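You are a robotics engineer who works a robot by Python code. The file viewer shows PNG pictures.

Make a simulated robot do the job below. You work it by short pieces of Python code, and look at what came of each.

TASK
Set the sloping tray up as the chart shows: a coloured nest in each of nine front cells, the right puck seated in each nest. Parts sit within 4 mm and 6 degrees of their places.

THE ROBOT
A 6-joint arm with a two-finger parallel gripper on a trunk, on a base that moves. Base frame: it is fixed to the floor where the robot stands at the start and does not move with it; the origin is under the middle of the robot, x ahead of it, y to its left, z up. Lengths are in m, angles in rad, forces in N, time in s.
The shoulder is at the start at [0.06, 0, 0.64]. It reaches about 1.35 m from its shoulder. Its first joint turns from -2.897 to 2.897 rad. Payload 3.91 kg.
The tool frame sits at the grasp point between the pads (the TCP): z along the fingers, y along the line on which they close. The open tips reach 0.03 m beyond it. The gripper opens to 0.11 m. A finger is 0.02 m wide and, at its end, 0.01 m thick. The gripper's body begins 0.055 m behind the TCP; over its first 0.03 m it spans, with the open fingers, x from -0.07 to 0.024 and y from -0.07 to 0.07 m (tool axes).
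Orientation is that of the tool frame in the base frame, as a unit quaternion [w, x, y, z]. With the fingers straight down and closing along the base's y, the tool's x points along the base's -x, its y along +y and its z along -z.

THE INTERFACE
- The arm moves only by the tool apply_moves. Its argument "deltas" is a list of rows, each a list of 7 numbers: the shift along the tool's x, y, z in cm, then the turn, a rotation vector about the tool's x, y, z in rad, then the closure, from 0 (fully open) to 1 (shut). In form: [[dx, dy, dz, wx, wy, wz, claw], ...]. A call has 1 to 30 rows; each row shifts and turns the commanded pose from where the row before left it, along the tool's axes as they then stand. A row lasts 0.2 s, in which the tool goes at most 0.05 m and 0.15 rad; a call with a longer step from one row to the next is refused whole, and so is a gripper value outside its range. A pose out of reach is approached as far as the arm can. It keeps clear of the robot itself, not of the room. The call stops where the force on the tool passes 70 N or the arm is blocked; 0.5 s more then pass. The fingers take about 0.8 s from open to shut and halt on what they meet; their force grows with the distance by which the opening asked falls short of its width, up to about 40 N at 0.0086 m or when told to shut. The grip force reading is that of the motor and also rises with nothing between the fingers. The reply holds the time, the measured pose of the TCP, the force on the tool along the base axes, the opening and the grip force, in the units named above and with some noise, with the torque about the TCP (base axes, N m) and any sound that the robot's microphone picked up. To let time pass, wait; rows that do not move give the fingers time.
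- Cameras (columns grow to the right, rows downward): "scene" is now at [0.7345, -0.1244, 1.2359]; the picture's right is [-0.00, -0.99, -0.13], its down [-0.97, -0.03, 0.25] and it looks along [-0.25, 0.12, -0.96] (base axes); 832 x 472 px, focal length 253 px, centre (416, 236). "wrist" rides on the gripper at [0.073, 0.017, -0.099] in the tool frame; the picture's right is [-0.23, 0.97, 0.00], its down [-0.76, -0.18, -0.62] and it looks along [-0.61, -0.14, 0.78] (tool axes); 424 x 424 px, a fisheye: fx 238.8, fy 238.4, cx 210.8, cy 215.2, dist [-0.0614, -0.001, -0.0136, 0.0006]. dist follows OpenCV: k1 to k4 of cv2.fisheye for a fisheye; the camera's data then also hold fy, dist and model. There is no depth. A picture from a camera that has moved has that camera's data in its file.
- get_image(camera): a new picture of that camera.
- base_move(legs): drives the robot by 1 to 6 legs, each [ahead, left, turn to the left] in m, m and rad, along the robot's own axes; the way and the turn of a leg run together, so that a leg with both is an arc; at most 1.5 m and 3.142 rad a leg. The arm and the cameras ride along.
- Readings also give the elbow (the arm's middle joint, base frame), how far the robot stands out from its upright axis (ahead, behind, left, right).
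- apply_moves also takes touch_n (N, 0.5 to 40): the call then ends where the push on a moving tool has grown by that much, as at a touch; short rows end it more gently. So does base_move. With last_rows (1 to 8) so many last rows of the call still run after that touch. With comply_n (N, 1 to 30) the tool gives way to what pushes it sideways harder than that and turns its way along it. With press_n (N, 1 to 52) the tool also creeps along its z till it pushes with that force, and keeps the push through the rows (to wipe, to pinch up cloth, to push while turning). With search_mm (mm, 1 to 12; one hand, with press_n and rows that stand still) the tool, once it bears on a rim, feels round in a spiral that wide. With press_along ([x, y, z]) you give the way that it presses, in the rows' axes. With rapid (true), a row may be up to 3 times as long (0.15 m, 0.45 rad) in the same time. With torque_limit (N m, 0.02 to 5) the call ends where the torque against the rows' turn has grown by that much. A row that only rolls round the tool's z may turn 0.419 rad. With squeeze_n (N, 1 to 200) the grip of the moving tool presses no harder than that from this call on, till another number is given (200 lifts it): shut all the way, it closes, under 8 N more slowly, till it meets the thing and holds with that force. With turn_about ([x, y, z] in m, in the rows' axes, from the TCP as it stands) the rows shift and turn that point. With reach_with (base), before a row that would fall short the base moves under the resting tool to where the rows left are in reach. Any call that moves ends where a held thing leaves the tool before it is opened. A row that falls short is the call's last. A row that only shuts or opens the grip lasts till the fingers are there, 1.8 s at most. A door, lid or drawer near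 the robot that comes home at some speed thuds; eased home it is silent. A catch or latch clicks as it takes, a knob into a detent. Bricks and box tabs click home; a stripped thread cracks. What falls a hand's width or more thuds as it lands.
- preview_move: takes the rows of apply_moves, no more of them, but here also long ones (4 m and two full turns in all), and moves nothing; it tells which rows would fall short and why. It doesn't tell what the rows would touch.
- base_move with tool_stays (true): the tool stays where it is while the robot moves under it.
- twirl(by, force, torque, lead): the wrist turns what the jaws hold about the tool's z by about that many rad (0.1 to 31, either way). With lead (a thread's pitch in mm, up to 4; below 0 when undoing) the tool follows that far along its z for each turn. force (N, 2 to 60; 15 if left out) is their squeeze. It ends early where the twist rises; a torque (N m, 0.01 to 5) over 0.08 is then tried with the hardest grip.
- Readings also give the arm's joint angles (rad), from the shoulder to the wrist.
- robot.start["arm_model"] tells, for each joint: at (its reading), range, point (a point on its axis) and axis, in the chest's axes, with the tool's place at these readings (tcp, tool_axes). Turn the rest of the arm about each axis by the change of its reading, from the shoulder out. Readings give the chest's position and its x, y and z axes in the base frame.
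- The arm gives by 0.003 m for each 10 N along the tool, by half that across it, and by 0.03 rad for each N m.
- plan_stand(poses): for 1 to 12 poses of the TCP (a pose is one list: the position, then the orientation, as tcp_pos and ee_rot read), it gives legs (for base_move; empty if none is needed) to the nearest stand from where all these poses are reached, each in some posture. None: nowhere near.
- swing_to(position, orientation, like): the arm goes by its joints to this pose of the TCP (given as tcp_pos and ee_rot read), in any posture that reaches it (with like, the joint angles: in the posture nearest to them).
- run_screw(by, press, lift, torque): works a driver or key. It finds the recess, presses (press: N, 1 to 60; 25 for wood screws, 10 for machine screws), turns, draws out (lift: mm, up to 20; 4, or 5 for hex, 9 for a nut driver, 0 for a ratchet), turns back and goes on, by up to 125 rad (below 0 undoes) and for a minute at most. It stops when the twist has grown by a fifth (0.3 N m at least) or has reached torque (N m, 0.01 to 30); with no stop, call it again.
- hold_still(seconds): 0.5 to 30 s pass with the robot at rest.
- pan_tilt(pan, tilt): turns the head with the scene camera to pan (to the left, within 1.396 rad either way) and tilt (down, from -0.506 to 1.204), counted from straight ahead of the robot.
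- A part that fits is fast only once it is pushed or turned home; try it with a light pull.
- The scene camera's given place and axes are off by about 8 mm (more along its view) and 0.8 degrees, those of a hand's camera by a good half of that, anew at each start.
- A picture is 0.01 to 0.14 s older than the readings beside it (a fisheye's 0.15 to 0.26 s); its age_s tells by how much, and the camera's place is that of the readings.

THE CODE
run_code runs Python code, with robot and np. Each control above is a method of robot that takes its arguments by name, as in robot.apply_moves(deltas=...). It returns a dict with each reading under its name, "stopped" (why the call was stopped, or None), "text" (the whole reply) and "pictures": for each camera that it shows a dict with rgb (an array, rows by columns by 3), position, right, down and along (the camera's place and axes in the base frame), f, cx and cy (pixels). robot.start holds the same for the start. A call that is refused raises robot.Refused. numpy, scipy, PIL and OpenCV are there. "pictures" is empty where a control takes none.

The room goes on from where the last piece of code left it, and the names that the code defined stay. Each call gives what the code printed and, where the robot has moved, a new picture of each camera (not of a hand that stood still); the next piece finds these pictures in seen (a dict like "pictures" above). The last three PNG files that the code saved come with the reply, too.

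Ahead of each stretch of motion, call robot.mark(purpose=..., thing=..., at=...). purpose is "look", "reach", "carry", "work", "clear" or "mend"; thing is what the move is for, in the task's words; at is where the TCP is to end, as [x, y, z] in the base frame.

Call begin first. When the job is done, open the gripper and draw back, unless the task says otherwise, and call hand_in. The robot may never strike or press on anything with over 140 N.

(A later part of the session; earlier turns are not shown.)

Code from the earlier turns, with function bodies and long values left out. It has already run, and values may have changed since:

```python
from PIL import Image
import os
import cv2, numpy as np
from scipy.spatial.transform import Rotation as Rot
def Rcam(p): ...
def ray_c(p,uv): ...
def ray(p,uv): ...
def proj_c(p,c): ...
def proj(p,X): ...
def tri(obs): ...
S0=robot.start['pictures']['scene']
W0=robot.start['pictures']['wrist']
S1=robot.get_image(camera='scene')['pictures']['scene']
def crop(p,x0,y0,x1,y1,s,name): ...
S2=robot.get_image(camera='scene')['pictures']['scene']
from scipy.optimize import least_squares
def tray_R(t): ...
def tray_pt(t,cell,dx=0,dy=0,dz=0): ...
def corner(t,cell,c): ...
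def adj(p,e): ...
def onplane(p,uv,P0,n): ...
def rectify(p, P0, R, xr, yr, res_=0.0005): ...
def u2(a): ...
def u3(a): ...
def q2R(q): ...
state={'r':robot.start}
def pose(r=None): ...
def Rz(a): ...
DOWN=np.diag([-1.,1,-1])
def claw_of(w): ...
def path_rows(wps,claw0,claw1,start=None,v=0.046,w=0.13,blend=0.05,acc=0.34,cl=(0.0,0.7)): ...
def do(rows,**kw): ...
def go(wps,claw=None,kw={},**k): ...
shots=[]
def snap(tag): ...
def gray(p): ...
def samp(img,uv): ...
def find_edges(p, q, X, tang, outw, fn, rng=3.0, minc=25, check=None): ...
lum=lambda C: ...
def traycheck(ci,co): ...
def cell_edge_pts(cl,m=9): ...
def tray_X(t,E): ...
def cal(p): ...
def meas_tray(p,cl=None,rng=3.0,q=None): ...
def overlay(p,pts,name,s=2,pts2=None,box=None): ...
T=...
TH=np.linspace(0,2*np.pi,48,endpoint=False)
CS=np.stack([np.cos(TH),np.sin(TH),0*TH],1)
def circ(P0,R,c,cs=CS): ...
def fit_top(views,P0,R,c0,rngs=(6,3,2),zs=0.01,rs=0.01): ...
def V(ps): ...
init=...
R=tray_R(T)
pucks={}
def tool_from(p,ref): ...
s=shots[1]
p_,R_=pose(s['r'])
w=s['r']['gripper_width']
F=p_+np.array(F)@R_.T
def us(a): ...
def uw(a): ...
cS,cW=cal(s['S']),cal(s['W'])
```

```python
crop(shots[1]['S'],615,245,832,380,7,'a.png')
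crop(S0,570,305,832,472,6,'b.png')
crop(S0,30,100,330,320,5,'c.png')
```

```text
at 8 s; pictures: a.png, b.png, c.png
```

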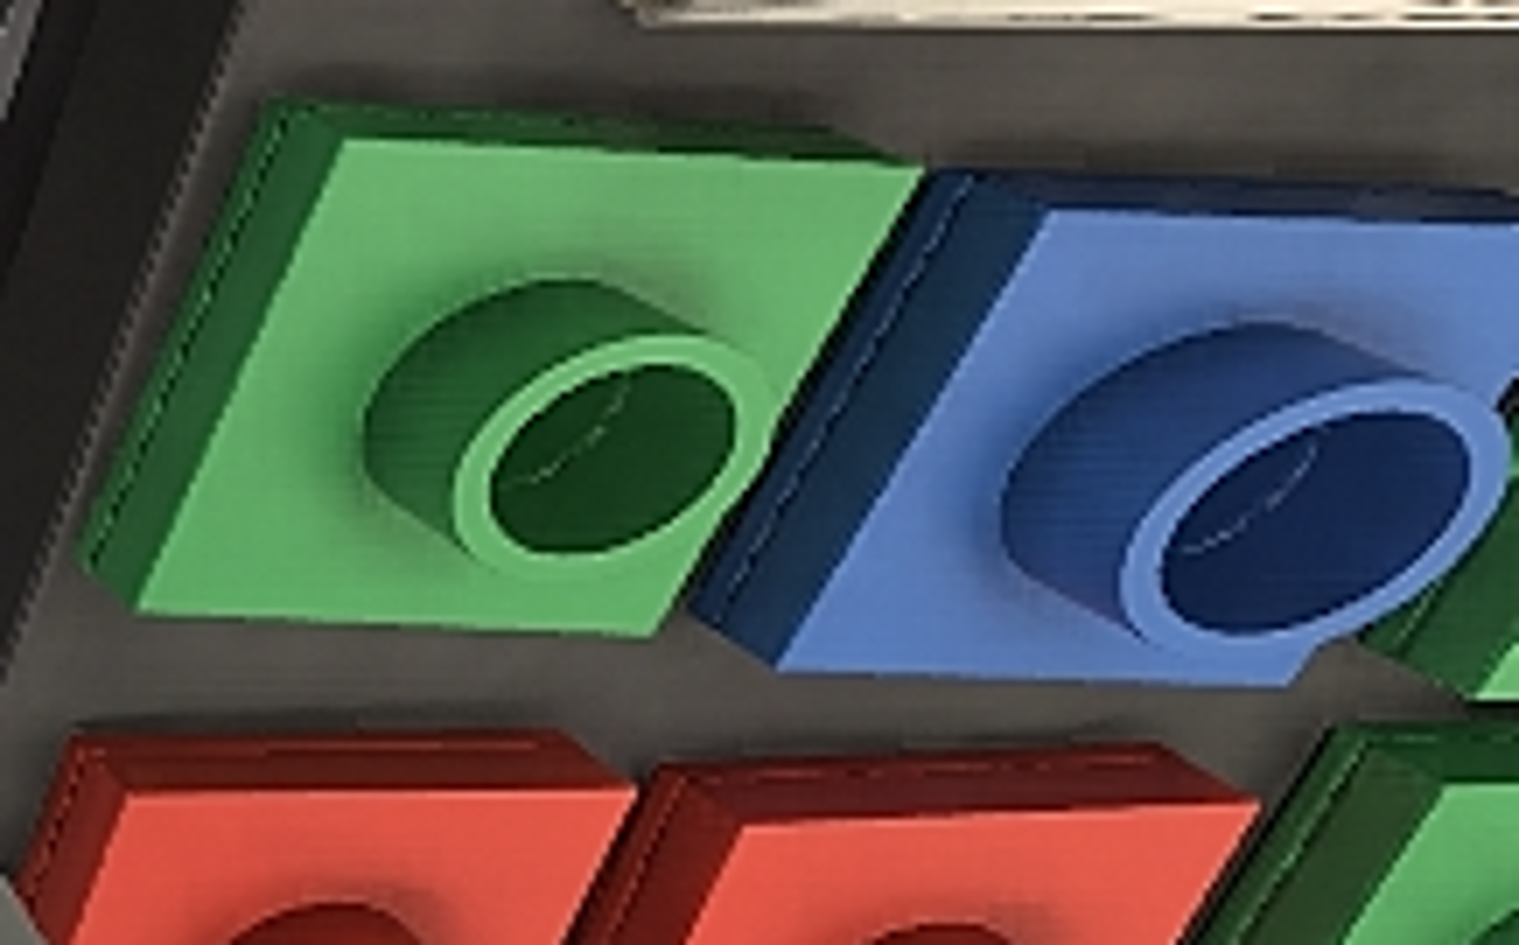

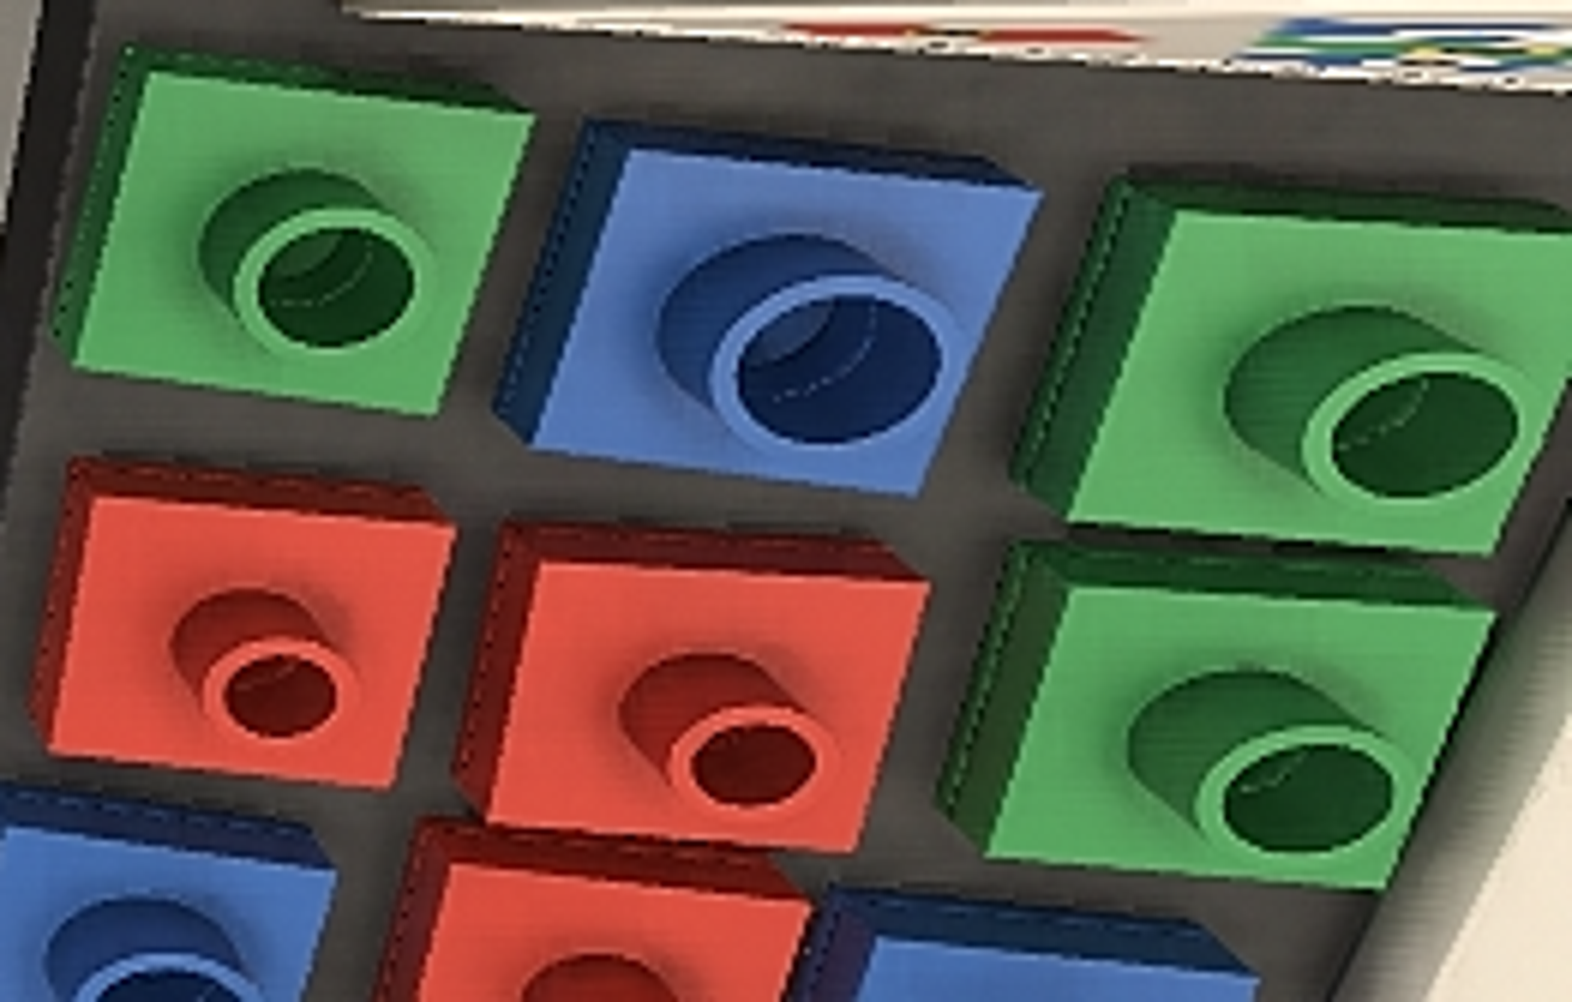

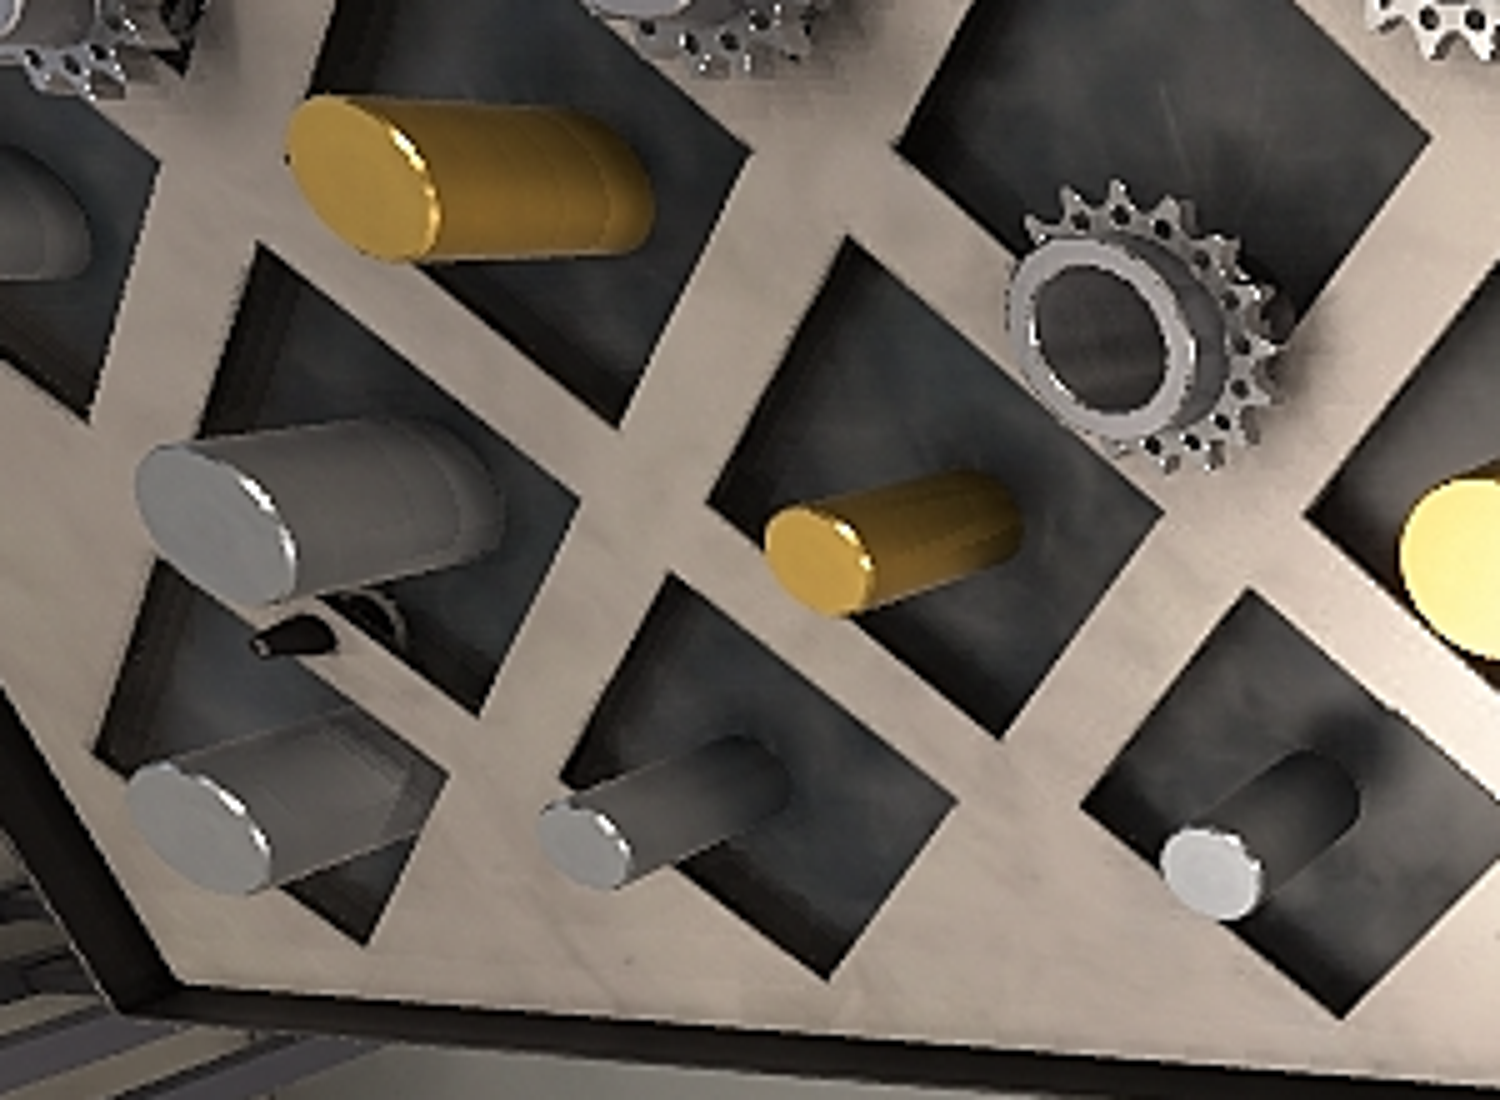

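```python
def chroma(col):
    i={'r':0,'g':1,'b':2}[col]
    return lambda C:C[...,i]
def iscol(C,col):
    i={'r':0,'g':1,'b':2}[col];o=[j for j in range(3) if j!=i]
    return (C[...,i]>1.15*C[...,o].max(-1))&(C[...,i]>110)
def sq_pts(m=12):
    o=[]
    for k in range(4):
        Rk=Rz(k*np.pi/2)
        for t in np.linspace(-.88,.88,m): o.append([*(Rk@[1,t,0]),*(Rk@[0,1,0]),*(Rk@[1,0,0])])
    return np.array(o)
SQ=sq_pts()
G={'h':0.048,'ch':0.022,'r':0.015,'g':0.019,'b':0.023}   # half side, collar height over plate top, bore radii
def nest_meas(p,q,P,R,col,rng,G=G):
    f=chroma(col)
    uv,n,ok=find_edges(p,q,P+G['h']*SQ[:,:3]@R.T,SQ[:,3:6]@R.T,SQ[:,6:9]@R.T,lambda C:-f(C),rng,25,lambda ci,co:iscol(ci,col))
    uv2,n2,ok2=find_edges(p,q,circ(P,R,[0,0,G['ch'],G[col]]),np.cross([0,0,1],CS)@R.T,CS@R.T,f,min(rng,3),25,lambda ci,co:iscol(co,col)|(f(co)>1.5*f(ci)))
    return (SQ[ok,:3],uv[ok],n[ok]),(CS[ok2],uv2[ok2],n2[ok2])
def nest_res(q,P,R,col,m,G=G):
    (a,uv,n),(cs,uv2,n2)=m
    return np.r_[((proj(q,P+G['h']*a@R.T)-uv)*n).sum(1),((proj(q,circ(P,R,[0,0,G['ch'],G[col]],cs))-uv2)*n2).sum(1)]
# initial corners from S1 (upscaled x2)
ni={'g1':[(636,441),(724,423),(733,508),(648,531)],'b1':[(746,421),(812,405),(811,477),(748,499)],'g2':[(831,400),(884,384),(880,448),(830,469)],
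'r1':[(667,556),(741,525),(747,594),(677,626)],'r2':[(760,523),(819,494),(820,554),(766,583)],'g3':[(835,482),(884,459),(880,512),(835,537)],
'b2':[(679,648),(749,613),(750,664),(687,700)],'r3':[(765,599),(819,568),(820,613),(768,644)],'b3':[(828,565),(873,535),(871,580),(829,607)]}
ZP=0.826;nests={}
for k,c in ni.items():
    X=onplane(cal(S1),u2(c),np.array([0,0,ZP]),np.array([0,0,1.]));d=(X[0]-X[3])+(X[1]-X[2]);nests[k]=np.array([*X.mean(0)[:2],np.arctan2(d[1],d[0])]);print(k,nests[k],np.linalg.norm(X-np.roll(X,1,0),axis=1))
cartpics=[S0,S1,shots[0]['S'],shots[1]['S'],W0]
def fit_cart(cartpics,rngs,names=None):
    global ZP
    names=names or list(nests)
    for rng in rngs:
        M=[(q,k,nest_meas(p,q,np.r_[nests[k][:2],ZP],Rz(nests[k][2]),k[0],rng)) for p,q in V(cartpics) for k in names]
        def res(x):
            g=dict(h=x[1],ch=x[2],r=x[3],g=x[4],b=x[5]);N=dict(zip(names,x[6:].reshape(-1,3)))
            return np.concatenate([nest_res(q,np.r_[N[k][:2],x[0]],Rz(N[k][2]),k[0],m,g) for q,k,m in M])/0.4
        f=least_squares(res,np.r_[ZP,G['h'],G['ch'],G['r'],G['g'],G['b'],np.concatenate([nests[k] for k in names])],loss='cauchy',x_scale=0.001)
        x=f.x;ZP=x[0];G.update(h=x[1],ch=x[2],r=x[3],g=x[4],b=x[5]);nests.update(dict(zip(names,x[6:].reshape(-1,3))))
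        print(rng,len(f.fun),np.median(abs(f.fun))*.4,x[:6])
fit_cart(cartpics,(4,3,2,2))
for k in nests: print(k,nests[k])
def nest_pts(P,R,col): return np.r_[P+G['h']*SQ[:,:3]@R.T,circ(P,R,[0,0,G['ch'],G[col]])]
allp=np.concatenate([nest_pts(np.r_[nests[k][:2],ZP],Rz(nests[k][2]),k[0]) for k in nests])
overlay(S0,proj(cal(S0),allp),'a.png',6,box=(570,305,832,472));overlay(S1,proj(cal(S1),allp),'b.png',6,box=(305,180,455,360))
```

```text
g1 [ 0.45298 -0.41542 -0.02624] [0.09885 0.09446 0.10544 0.10113]
b1 [ 0.44296 -0.53604 -0.04786] [0.09685 0.09496 0.09782 0.09752]
g2 [ 0.43845 -0.66571 -0.01053] [0.09668 0.09845 0.09623 0.09881]
r1 [ 0.3173  -0.42437 -0.02155] [0.09938 0.09391 0.10612 0.09696]
r2 [ 0.30963 -0.54841  0.01742] [0.0961  0.09674 0.10044 0.09538]
g3 [ 0.32161 -0.67492 -0.00416] [0.0922  0.0998  0.09249 0.09689]
b2 [ 0.18741 -0.4199  -0.04843] [0.09041 0.09965 0.09103 0.09602]
r3 [ 0.19271 -0.54665  0.0037 ] [0.08327 0.09666 0.08829 0.09875]
b3 [ 0.19079 -0.6619   0.01928] [0.08392 0.09721 0.09229 0.09566]
4 2098 0.19648615444678594 [0.82033 0.04891 0.01679 0.01376 0.01793 0.02202]
3 2646 0.15242344521367285 [0.81958 0.04898 0.01695 0.0148  0.01889 0.02286]
2 2639 0.1509826308072639 [0.81959 0.04897 0.01695 0.01481 0.01889 0.02286]
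2 2639 0.15100219799988776 [0.81959 0.04897 0.01695 0.01481 0.01889 0.02286]
g1 [ 0.45082 -0.41884 -0.04934]
b1 [ 0.43853 -0.54204 -0.03571]
g2 [ 0.43432 -0.67437  0.02026]
r1 [ 0.31264 -0.43036  0.02062]
r2 [ 0.30763 -0.55431  0.0638 ]
g3 [ 0.31739 -0.68548  0.0538 ]
b2 [ 0.18136 -0.42191 -0.02364]
r3 [ 0.19054 -0.55248  0.01436]
b3 [ 0.18339 -0.67081  0.03842]
at 8 s; pictures: a.png, b.png
```

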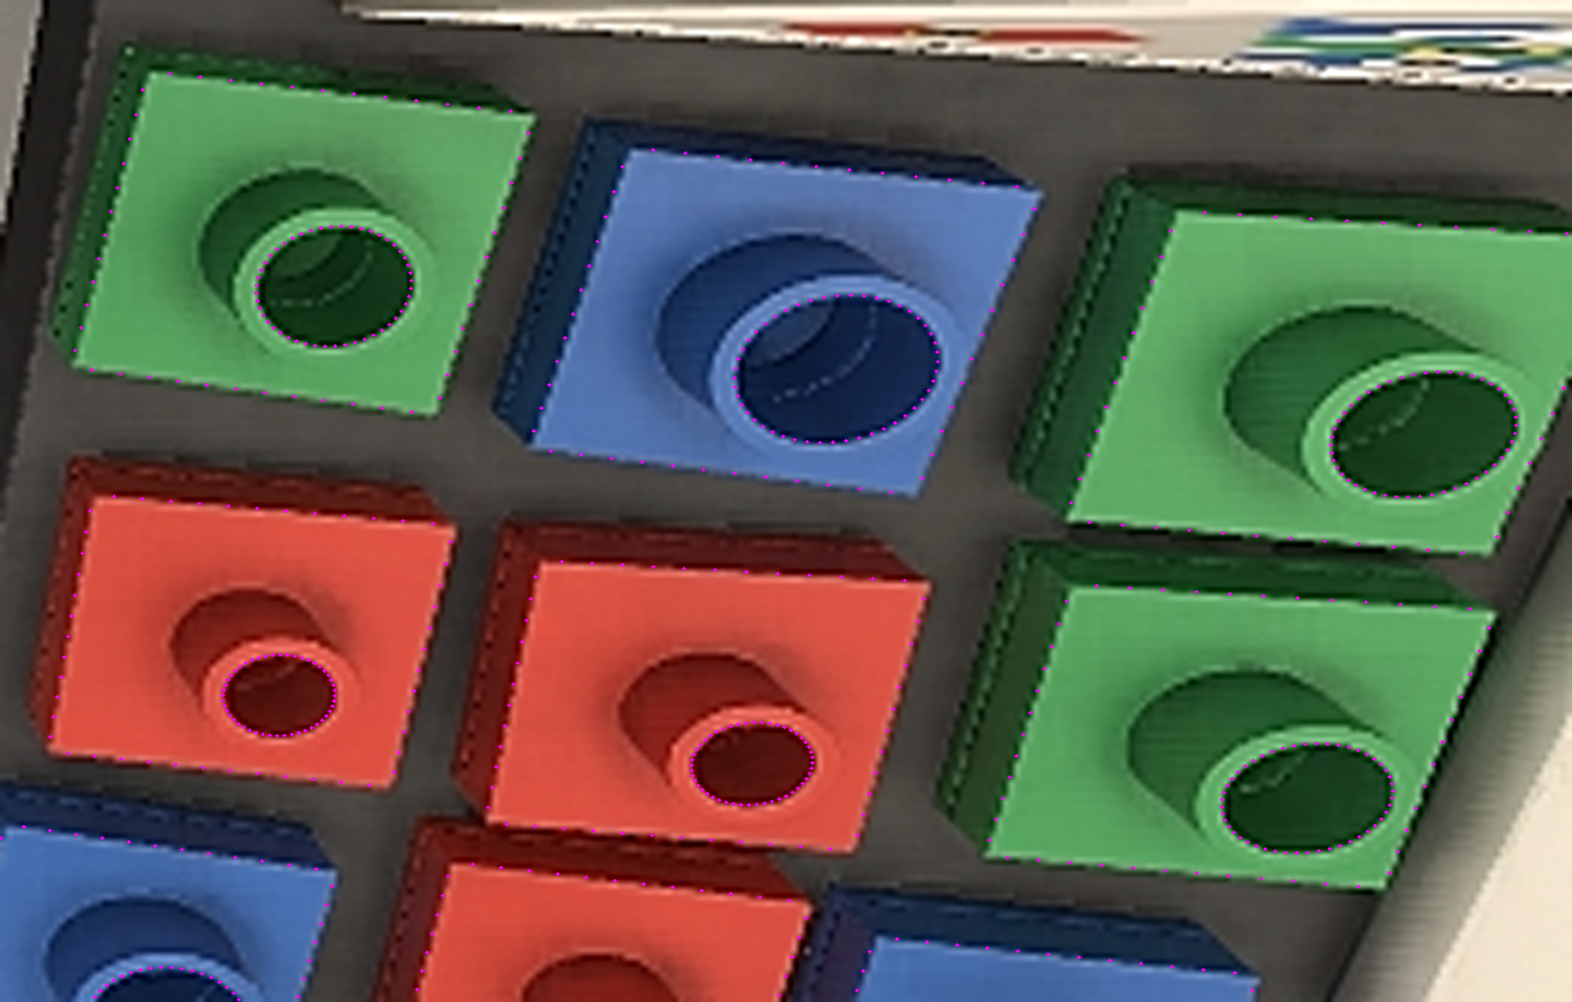

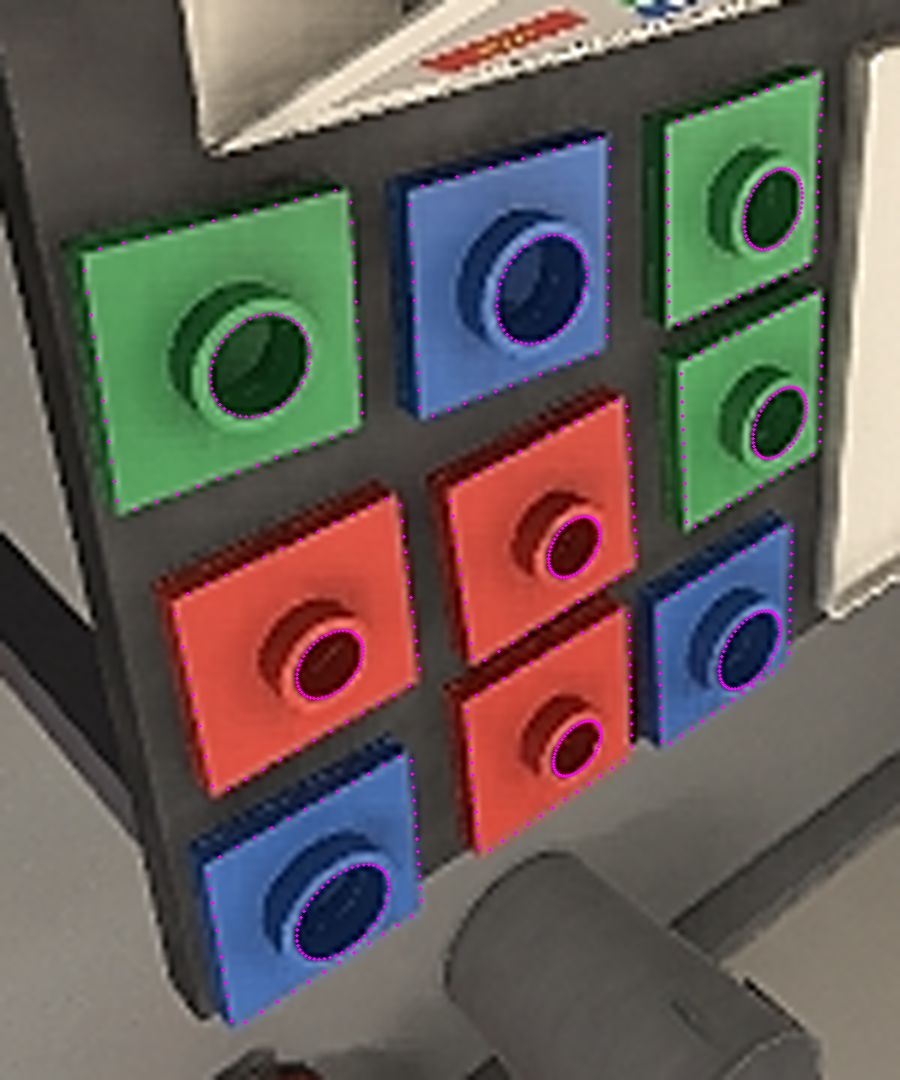

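```python
def depth_on_line(q,uv,P,d):
    zs=np.arange(-0.08,0.08,0.0002);e=np.linalg.norm(proj(q,P+zs[:,None]*d)-uv,axis=1);return zs[e.argmin()],e.min()
def depth_on_cyl(q,uv,P,R,r):
    d=ray(q,uv)[0]@R;o=(q['position']-P)@R
    a=d[:2]@d[:2];b=2*o[:2]@d[:2];c=o[:2]@o[:2]-r*r;D=b*b-4*a*c
    if D<0:return None
    return [(o[2]+d[2]*(-b+s*D**.5)/2/a) for s in(-1,1)]
ez=np.array([0,0,1.])
def ub(a,s,o): return (np.array(a)+.5)/s-.5+o
q=cal(shots[1]['S'])
for k,sx,px in(('g1',-1,(75,552)),('g1',1,(265,98)),('b1',-1,(688,608)),('b1',1,(935,168))):
    P=np.r_[nests[k][:2],ZP]+Rz(nests[k][2])@[sx*G['h'],G['h'],0];print(k,depth_on_line(q,ub(px,7,[615,245]),P,ez))
q=cal(S0)
for k,pxs in(('g1',[(322,264),(345,292)]),('b1',[(803,345),(850,368)])):
    for px in pxs: print(k,'bore',depth_on_cyl(q,ub(px,6,[570,305]),np.r_[nests[k][:2],ZP],np.eye(3),G[k[0]]))
R=tray_R(T)
for k,px in(('B1',(1024,515)),('A2',(1355,778)),('C1',(655,200)),('A1',(790,770))):
    print(k,'bottom',depth_on_cyl(q,ub(px,5,[30,100]),tray_pt(T,k,*pucks[k][:2]),R,pucks[k][3]))
q=cal(shots[1]['S'])
for k,px in(('A2',(343,372)),('A3',(835,346)),('B2',(555,85))):
    print(k,'bottom',depth_on_cyl(q,u2(px),tray_pt(T,k,*pucks[k][:2]),R,pucks[k][3]))
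print('pin',tri([(cal(shots[1]['S']),u2((646,229))),(cal(S0),u2((757,479))),(cal(W0),u3((817,277)))]))
X,e=tri([(cal(S0),ub((260,647),5,[30,100])),(cal(S2),u2((693,543)))]);print('pin2',(X-tray_pt(T,'A0'))@R,e)
X,e=tri([(cal(S0),u2((811,335))),(cal(S2),u2((1282,492))),(cal(shots[1]['W']),u3((727,740)))]);print('gear',(X-tray_pt(T,'C3'))@R,e)
crop(shots[1]['S'],10,40,260,290,5,'a.png')
```

```text
g1 (np.float64(-0.014799999999998134), np.float64(1.165784503448518))
g1 (np.float64(-0.015199999999998146), np.float64(0.34040246820955333))
b1 (np.float64(-0.015199999999998146), np.float64(0.8639142657253458))
b1 (np.float64(-0.015799999999998163), np.float64(0.6916450653067565))
g1 bore [np.float64(0.02808063788725562), np.float64(-0.008847439123351175)]
g1 bore [np.float64(0.03819277249730424), np.float64(0.0020880556713950282)]
b1 bore [np.float64(0.026168271875351146), np.float64(-0.009859203917530868)]
b1 bore [np.float64(0.03609856846473625), np.float64(0.0012357794577528836)]
B1 bottom [np.float64(-0.01447509631491628), np.float64(-0.04258759431750625)]
A2 bottom [np.float64(-0.014875736892948244), np.float64(-0.04703417530675047)]
C1 bottom [np.float64(-0.011807640663618946), np.float64(-0.0397539447253944)]
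A1 bottom [np.float64(-0.015578914262224908), np.float64(-0.033607471272930844)]
A2 bottom [np.float64(-0.01427249576978279), np.float64(-0.0367636479746323)]
A3 bottom [np.float64(-0.015597997221231175), np.float64(-0.16074599676593668)]
B2 bottom [np.float64(-0.014504701619123705), np.float64(-0.10599770173771322)]
pin (array([ 0.64766, -0.03525,  0.91844]), [2.832715179212742, 0.4640126849653934, 0.6997170257527421])
pin2 [ 0.05681 -0.08435  0.03284] [1.3494098155163254, 0.916433669750603]
gear [-0.0425   0.00064  0.03166] [0.3656449966521086, 0.9651633657797954, 0.42897255852303184]
at 8 s; pictures: a.png
```

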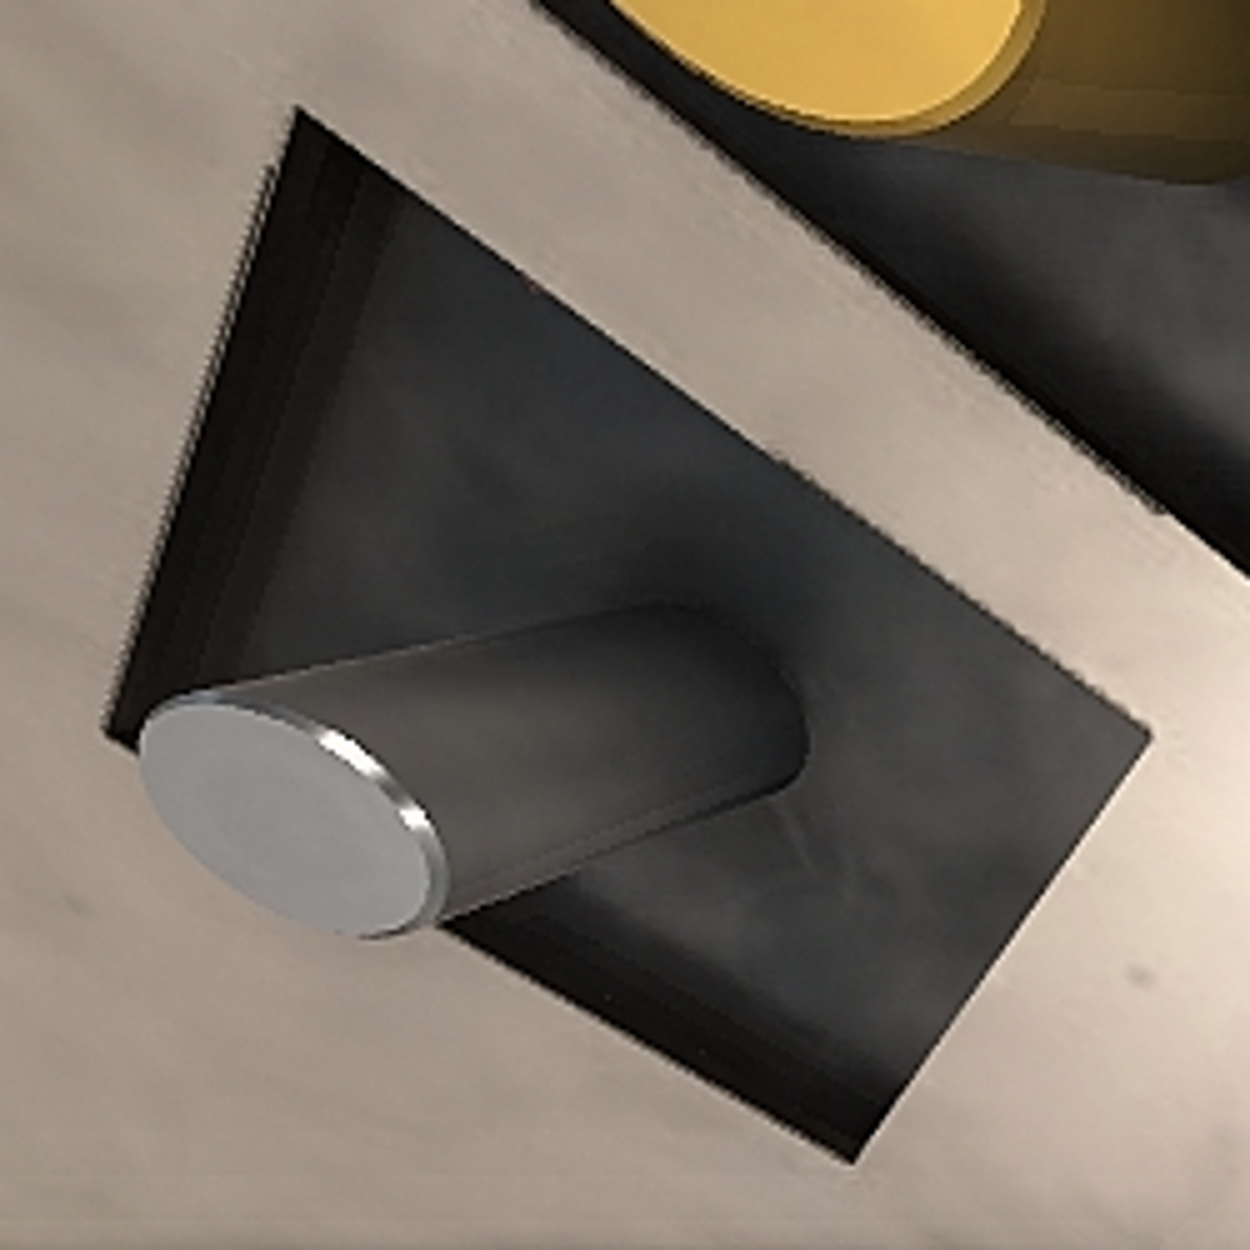

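```python
def orth(M): U,_,Vt=np.linalg.svd(M);return U@Vt
RWT=orth(np.mean([pose(s)[1].T@Rcam(pW) for s,pW in((robot.start,W0),(shots[0]['r'],shots[0]['W']),(shots[1]['r'],shots[1]['W']))],0))
PWT=np.array([0.0746,0.0172,-0.0985])
def tool_of(pW): return tool_from(pW,(PWT,RWT))
_snap=snap
def snap(tag):
    s=_snap(tag);s['p'],s['R']=tool_of(s['W']);state['pose']=(s['p'],s['R']);state['pose_t']=state['r']['time'];return s
for s in shots: s['p'],s['R']=tool_of(s['W'])
state['pose']=(shots[1]['p'],shots[1]['R']);state['pose_t']=state['r']['time']
def pose(r=None):
    if r is None and state.get('pose_t')==state['r']['time']: return state['pose']
    r=r or state['r']; return np.array(r['tcp_pos']),q2R(r['ee_rot'])
FT=np.array([0.002,0.0005,0.027])
def mark(purpose,thing,at): robot.mark(purpose=purpose,thing=thing,at=[round(float(v),4) for v in at])
Rt=tray_R(T)@DOWN
c=pucks['A3'];tgt=tray_pt(T,'A3',c[0],c[1],0.018)-Rt@FT
print(pose()[0],tgt)
mark('reach','36 mm brass puck in the front right cell',tgt)
rows=path_rows([(tgt-Rt[:,2]*0.04,Rt),(tgt,Rt)],state['claw'],state['claw'],v=0.03)
r=do(rows+[[0]*6+[1.0]])
s=snap('graspA3');print(s['p'],s['p']-tgt,Rot.from_matrix(Rt.T@s['R']).as_rotvec())
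```

```text
[ 0.58252 -0.08562  1.04757] [ 0.58911 -0.08749  0.95042]
t 9.6 pos [0.5882, -0.0881, 0.9499] q [0.058, 0.001, 0.998, 0.0] F [-0.2, 0.7, 0.6] Tq [0.03, -0.04, 0.0] w 0.0362 gf 39.6 stop None rows 7
[ 0.58929 -0.08745  0.94935] [ 0.00017  0.00004 -0.00107] [-0.00191  0.00405  0.00033]
at 10 s; pictures: scene, wrist
```

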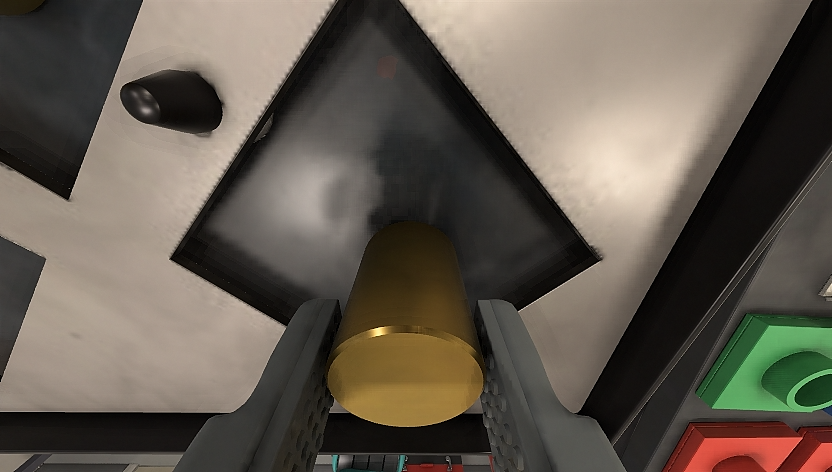

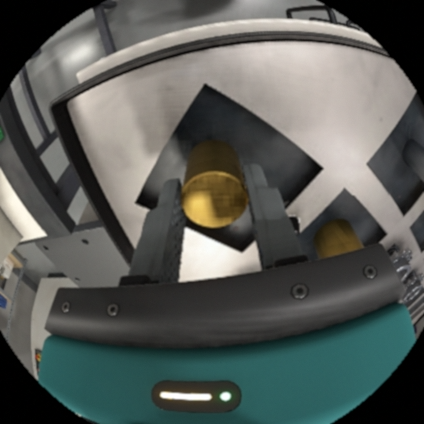

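```python
n_t=tray_R(T)[:,2]
def Rcart(k): return Rz(nests[k][2]-np.pi/4)@DOWN
Rc=Rcart('g3');tgt=np.r_[nests['g3'][:2],ZP+0.017+0.033+0.09]-Rc@FT
p0,Ra=pose()
wps=[(p0+n_t*0.10,Ra,0.05),(np.array([0.42,-0.30,1.06]),None,0.12),(tgt,Rc)]
rows=path_rows(wps,1,1);print(len(rows));print(robot.preview_move(deltas=rows)['text'])
mark('carry','36 mm brass puck to a green nest',tgt)
r=do(rows);print(r['joint angles'])
s=snap('hover g3');print(s['p'],s['p']-tgt,Rot.from_matrix(Rc.T@s['R']).as_rotvec())
mark('look','chart',tgt)
r=robot.pan_tilt(pan=1.15,tilt=-0.25);state['r']=r
SC=robot.get_image(camera='scene')['pictures']['scene']
Image.fromarray(SC['rgb']).resize((1664,944),Image.LANCZOS).save('a.png')
Image.fromarray(s['S']['rgb']).save('b.png')
```

```text
19
every row is in reach
t 14.0 pos [0.3149, -0.6868, 0.9848] q [0.0, 0.357, 0.934, 0.0] F [-0.9, 0.7, -4.5] Tq [0.06, 0.0, -0.02] w 0.0362 gf 40.5 stop None rows 19
[1.216, 0.229, 0.0, 1.452, 0.002, 1.459, -0.487]
[ 0.31573 -0.68762  0.98551] [-0.00281 -0.00042 -0.00108] [ 0.00022  0.00128 -0.00346]
at 16 s; pictures: scene, wrist, a.png, b.png
```

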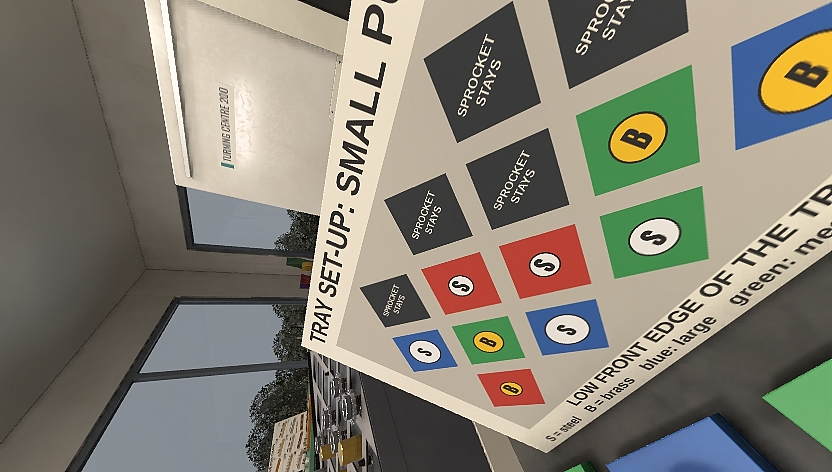

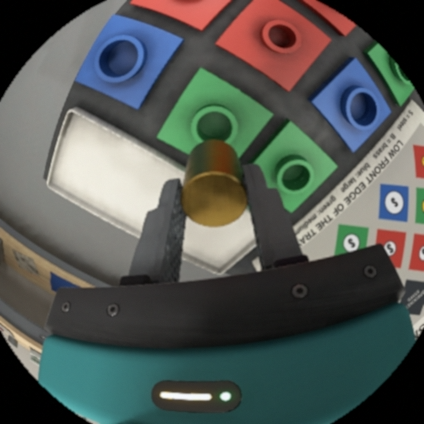

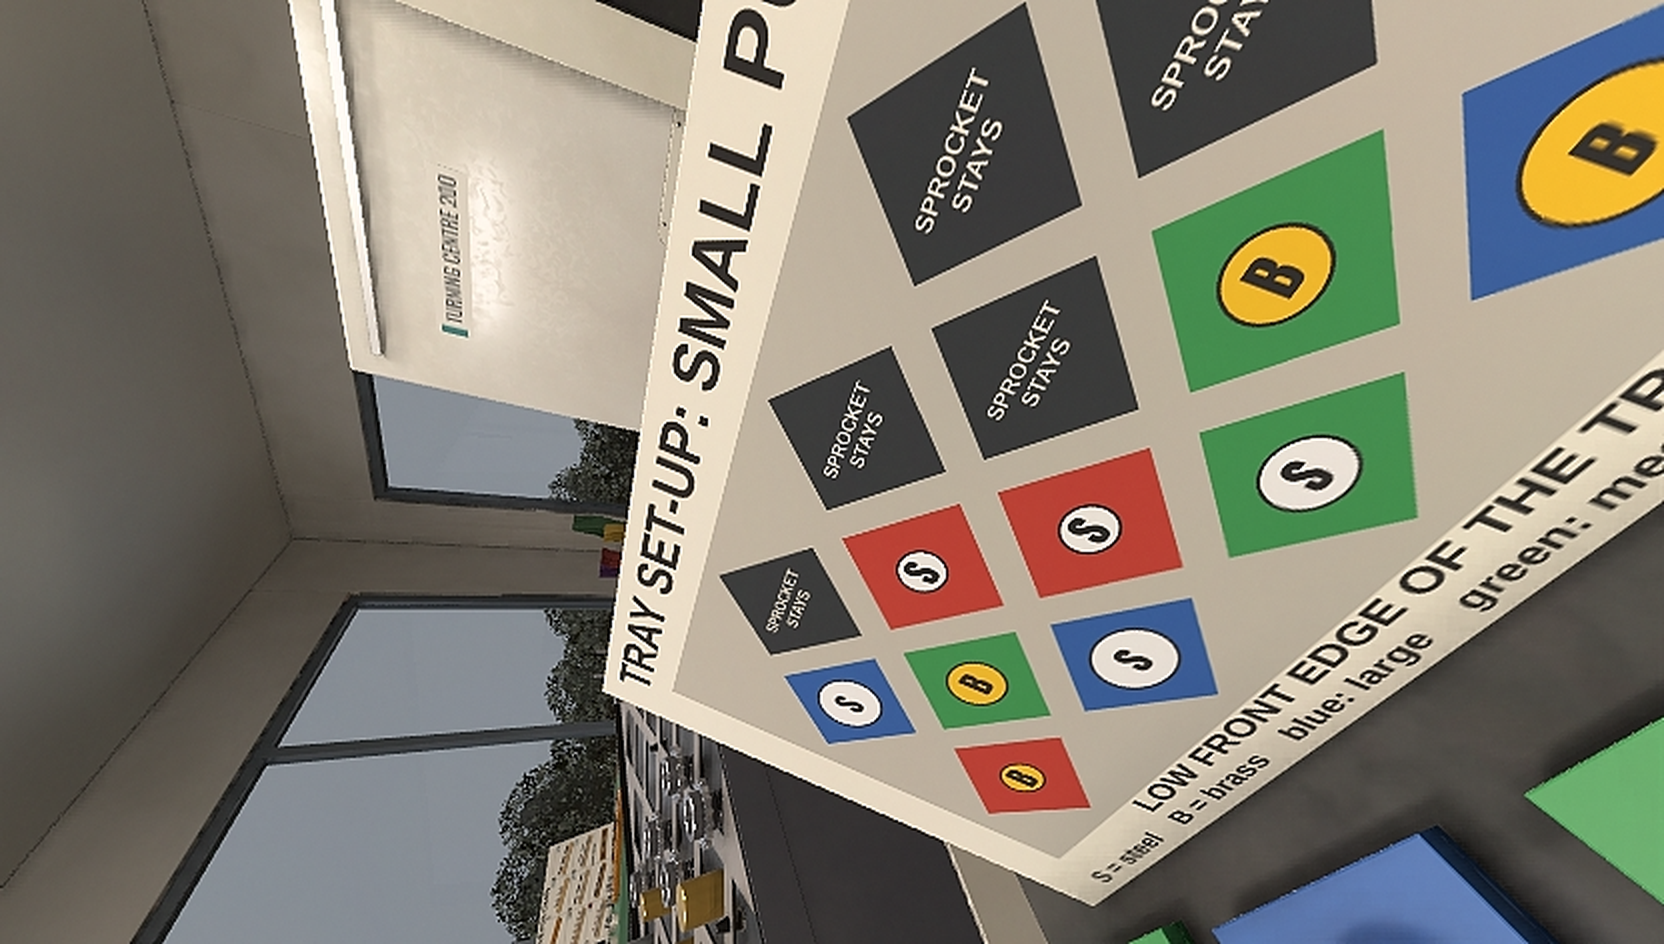

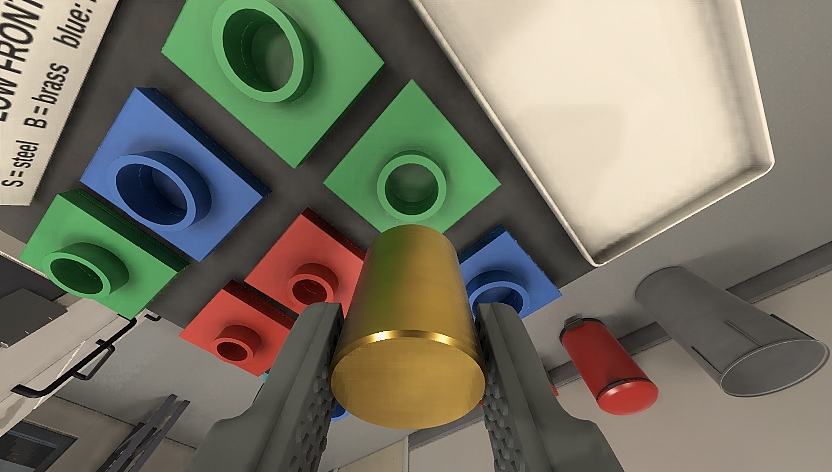

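```python
r=robot.pan_tilt(pan=0.6,tilt=-0.5);state['r']=r
SC2=robot.get_image(camera='scene')['pictures']['scene']
Image.fromarray(SC2['rgb']).save('a.png')
r=robot.pan_tilt(pan=0.0,tilt=0.5);state['r']=r;print(r['head pan, tilt'],r['tcp_pos'],r['ee_rot'])
s=snap('hover g3 b')
for s in shots:
    print(s['tag'],(s['S']['position']-s['p'])@s['R'],Rot.from_matrix(orth(s['R'].T@Rcam(s['S']))).as_euler('zxz'),s['r']['head pan, tilt'],s['p'],s['p']-s['r']['tcp_pos'])
```

```text
[-0.002, 0.499] [0.3149, -0.6871, 0.9843] [0.0, 0.357, 0.934, 0.001]
start [-0.05819 -0.00021 -0.03052] [3.14008 0.4988  1.57357] [0.0, 0.499] [ 0.65122 -0.13726  1.20776] [-0.00008  0.00004 -0.00004]
hoverA3 [-0.05793  0.00016 -0.02972] [3.141   0.49905 1.57277] [0.0, 0.499] [ 0.58252 -0.08562  1.04757] [-0.00048 -0.00002  0.00067]
graspA3 [-0.0579  -0.0003  -0.03116] [-3.14008  0.49848  1.57   ] [0.0, 0.499] [ 0.58929 -0.08745  0.94935] [ 0.00109  0.00065 -0.00055]
hover g3 [-0.05775  0.0005  -0.02977] [3.13999 0.49855 1.57407] [0.0, 0.499] [ 0.31573 -0.68762  0.98551] [ 0.00083 -0.00082  0.00071]
hover g3 b [-0.05784  0.00039 -0.02981] [-3.14026  0.49765  1.57146] [-0.002, 0.499] [ 0.31565 -0.68786  0.98508] [ 0.00075 -0.00076  0.00078]
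at 19 s; pictures: scene, wrist, a.png
```

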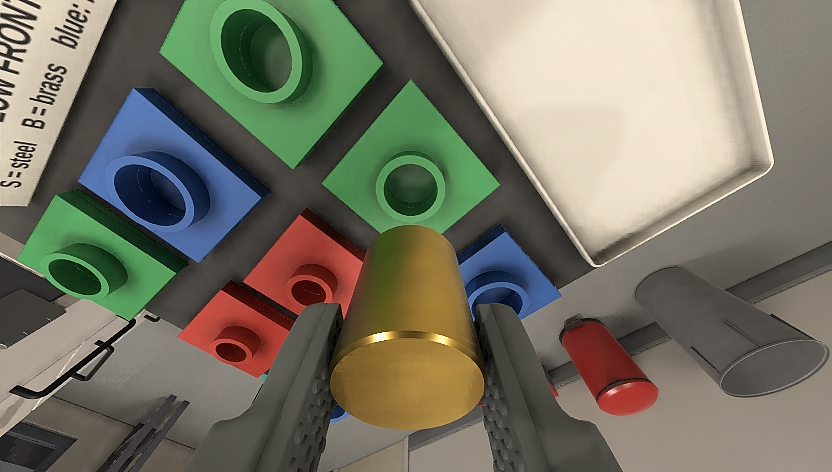

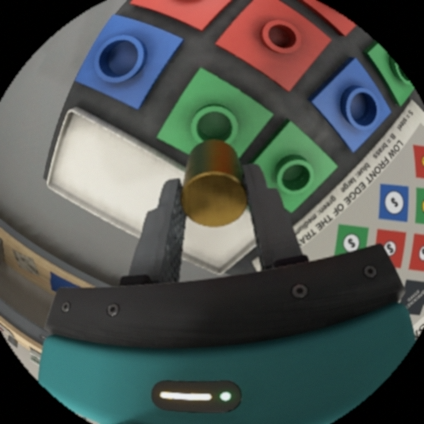

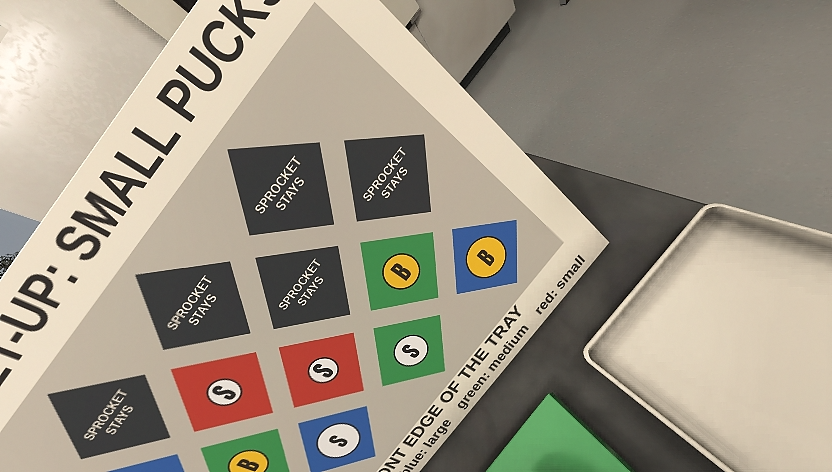

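```python
def free_fit(p,tray=True,cart=(),rngs=(6,3,2),q0=None,cl=None,sig=(0.003,0.01)):
    q0=q0 or cal(p);e=np.zeros(6)
    for rng in rngs:
        q=adj(q0,e)
        Mt=meas_tray(p,cl,rng,q) if tray else None
        Mc=[(k,nest_meas(p,q,np.r_[nests[k][:2],ZP],Rz(nests[k][2]),k[0],rng)) for k in cart]
        def res(x):
            q=adj(q0,x);r=[x[:3]/sig[0]*.4,x[3:]/sig[1]*.4]
            if tray: r.append(((proj(q,tray_X(T,Mt[0]))-Mt[1])*Mt[2]).sum(1))
            r+=[nest_res(q,np.r_[nests[k][:2],ZP],Rz(nests[k][2]),k[0],m) for k,m in Mc]
            return np.concatenate(r)/0.4
        f=least_squares(res,e,loss='cauchy',x_scale=0.001);e=f.x
    return adj(q0,e),e,np.median(abs(f.fun))*.4,len(f.fun)
for i,s in enumerate(shots):
    out={}
    for c in 'SW':
        q,e,m,n=free_fit(s[c],tray=i<3,cart=list(nests) if (i>=3 or c=='S') else ());out[c]=q
        print(s['tag'],c,e,round(m,2),n)
    pt,Rtl=tool_of(out['W'])
    print('    rel',(out['S']['position']-pt)@Rtl,Rot.from_matrix(orth(Rtl.T@Rcam(out['S']))@Rot.from_euler('zxz',[np.pi,0.5,np.pi/2]).as_matrix().T).as_rotvec())
im=np.concatenate([shots[2]['S']['rgb'][270:472,280:540],shots[4]['S']['rgb'][270:472,280:540]],1)
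Image.fromarray(im).resize((1560,606),Image.BICUBIC).save('a.png')
im=np.concatenate([shots[2]['W']['rgb'][120:300,120:310],shots[4]['W']['rgb'][120:300,120:310]],1)
Image.fromarray(im).resize((1520,720),Image.BICUBIC).save('b.png')
```

```text
start S [-0.00006  0.00018  0.00004  0.00046  0.0001   0.00029] 0.1 856
start W [ 0.00155  0.00196 -0.00141  0.00272 -0.00335 -0.00238] 0.18 332
    rel [-0.05469 -0.00153 -0.02796] [ 0.00141 -0.01348  0.00847]
hoverA3 S [-0.00002  0.00015 -0.00014  0.00067  0.00013  0.00033] 0.09 615
hoverA3 W [ 0.0019  -0.00038 -0.00103 -0.00289 -0.00661 -0.00369] 0.22 178
    rel [-0.0557  -0.00146 -0.02839] [-0.00266 -0.00872  0.00751]
graspA3 S [-0.00041  0.00012  0.       0.00094  0.00111  0.00061] 0.1 128
graspA3 W [ 0.0013   0.00025 -0.00286 -0.00484 -0.00609 -0.00421] 0.18 71
    rel [-0.05625 -0.00115 -0.02761] [-0.001   -0.00764  0.00707]
hover g3 S [-0.00041  0.00047 -0.00165  0.00288 -0.0011  -0.00049] 0.21 564
hover g3 W [ 0.00209  0.00156 -0.00339  0.00119 -0.00298 -0.00123] 0.12 447
    rel [-0.05608 -0.0013  -0.02733] [ 0.00059 -0.01443  0.00811]
hover g3 b S [-0.00014  0.00056 -0.0015   0.00341 -0.0013  -0.00029] 0.21 570
hover g3 b W [ 0.00176  0.00096 -0.00315  0.00071 -0.00342 -0.00166] 0.12 448
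    rel [-0.05637 -0.00139 -0.0278 ] [ 0.00121 -0.01552  0.00839]
at 19 s; pictures: a.png, b.png
```

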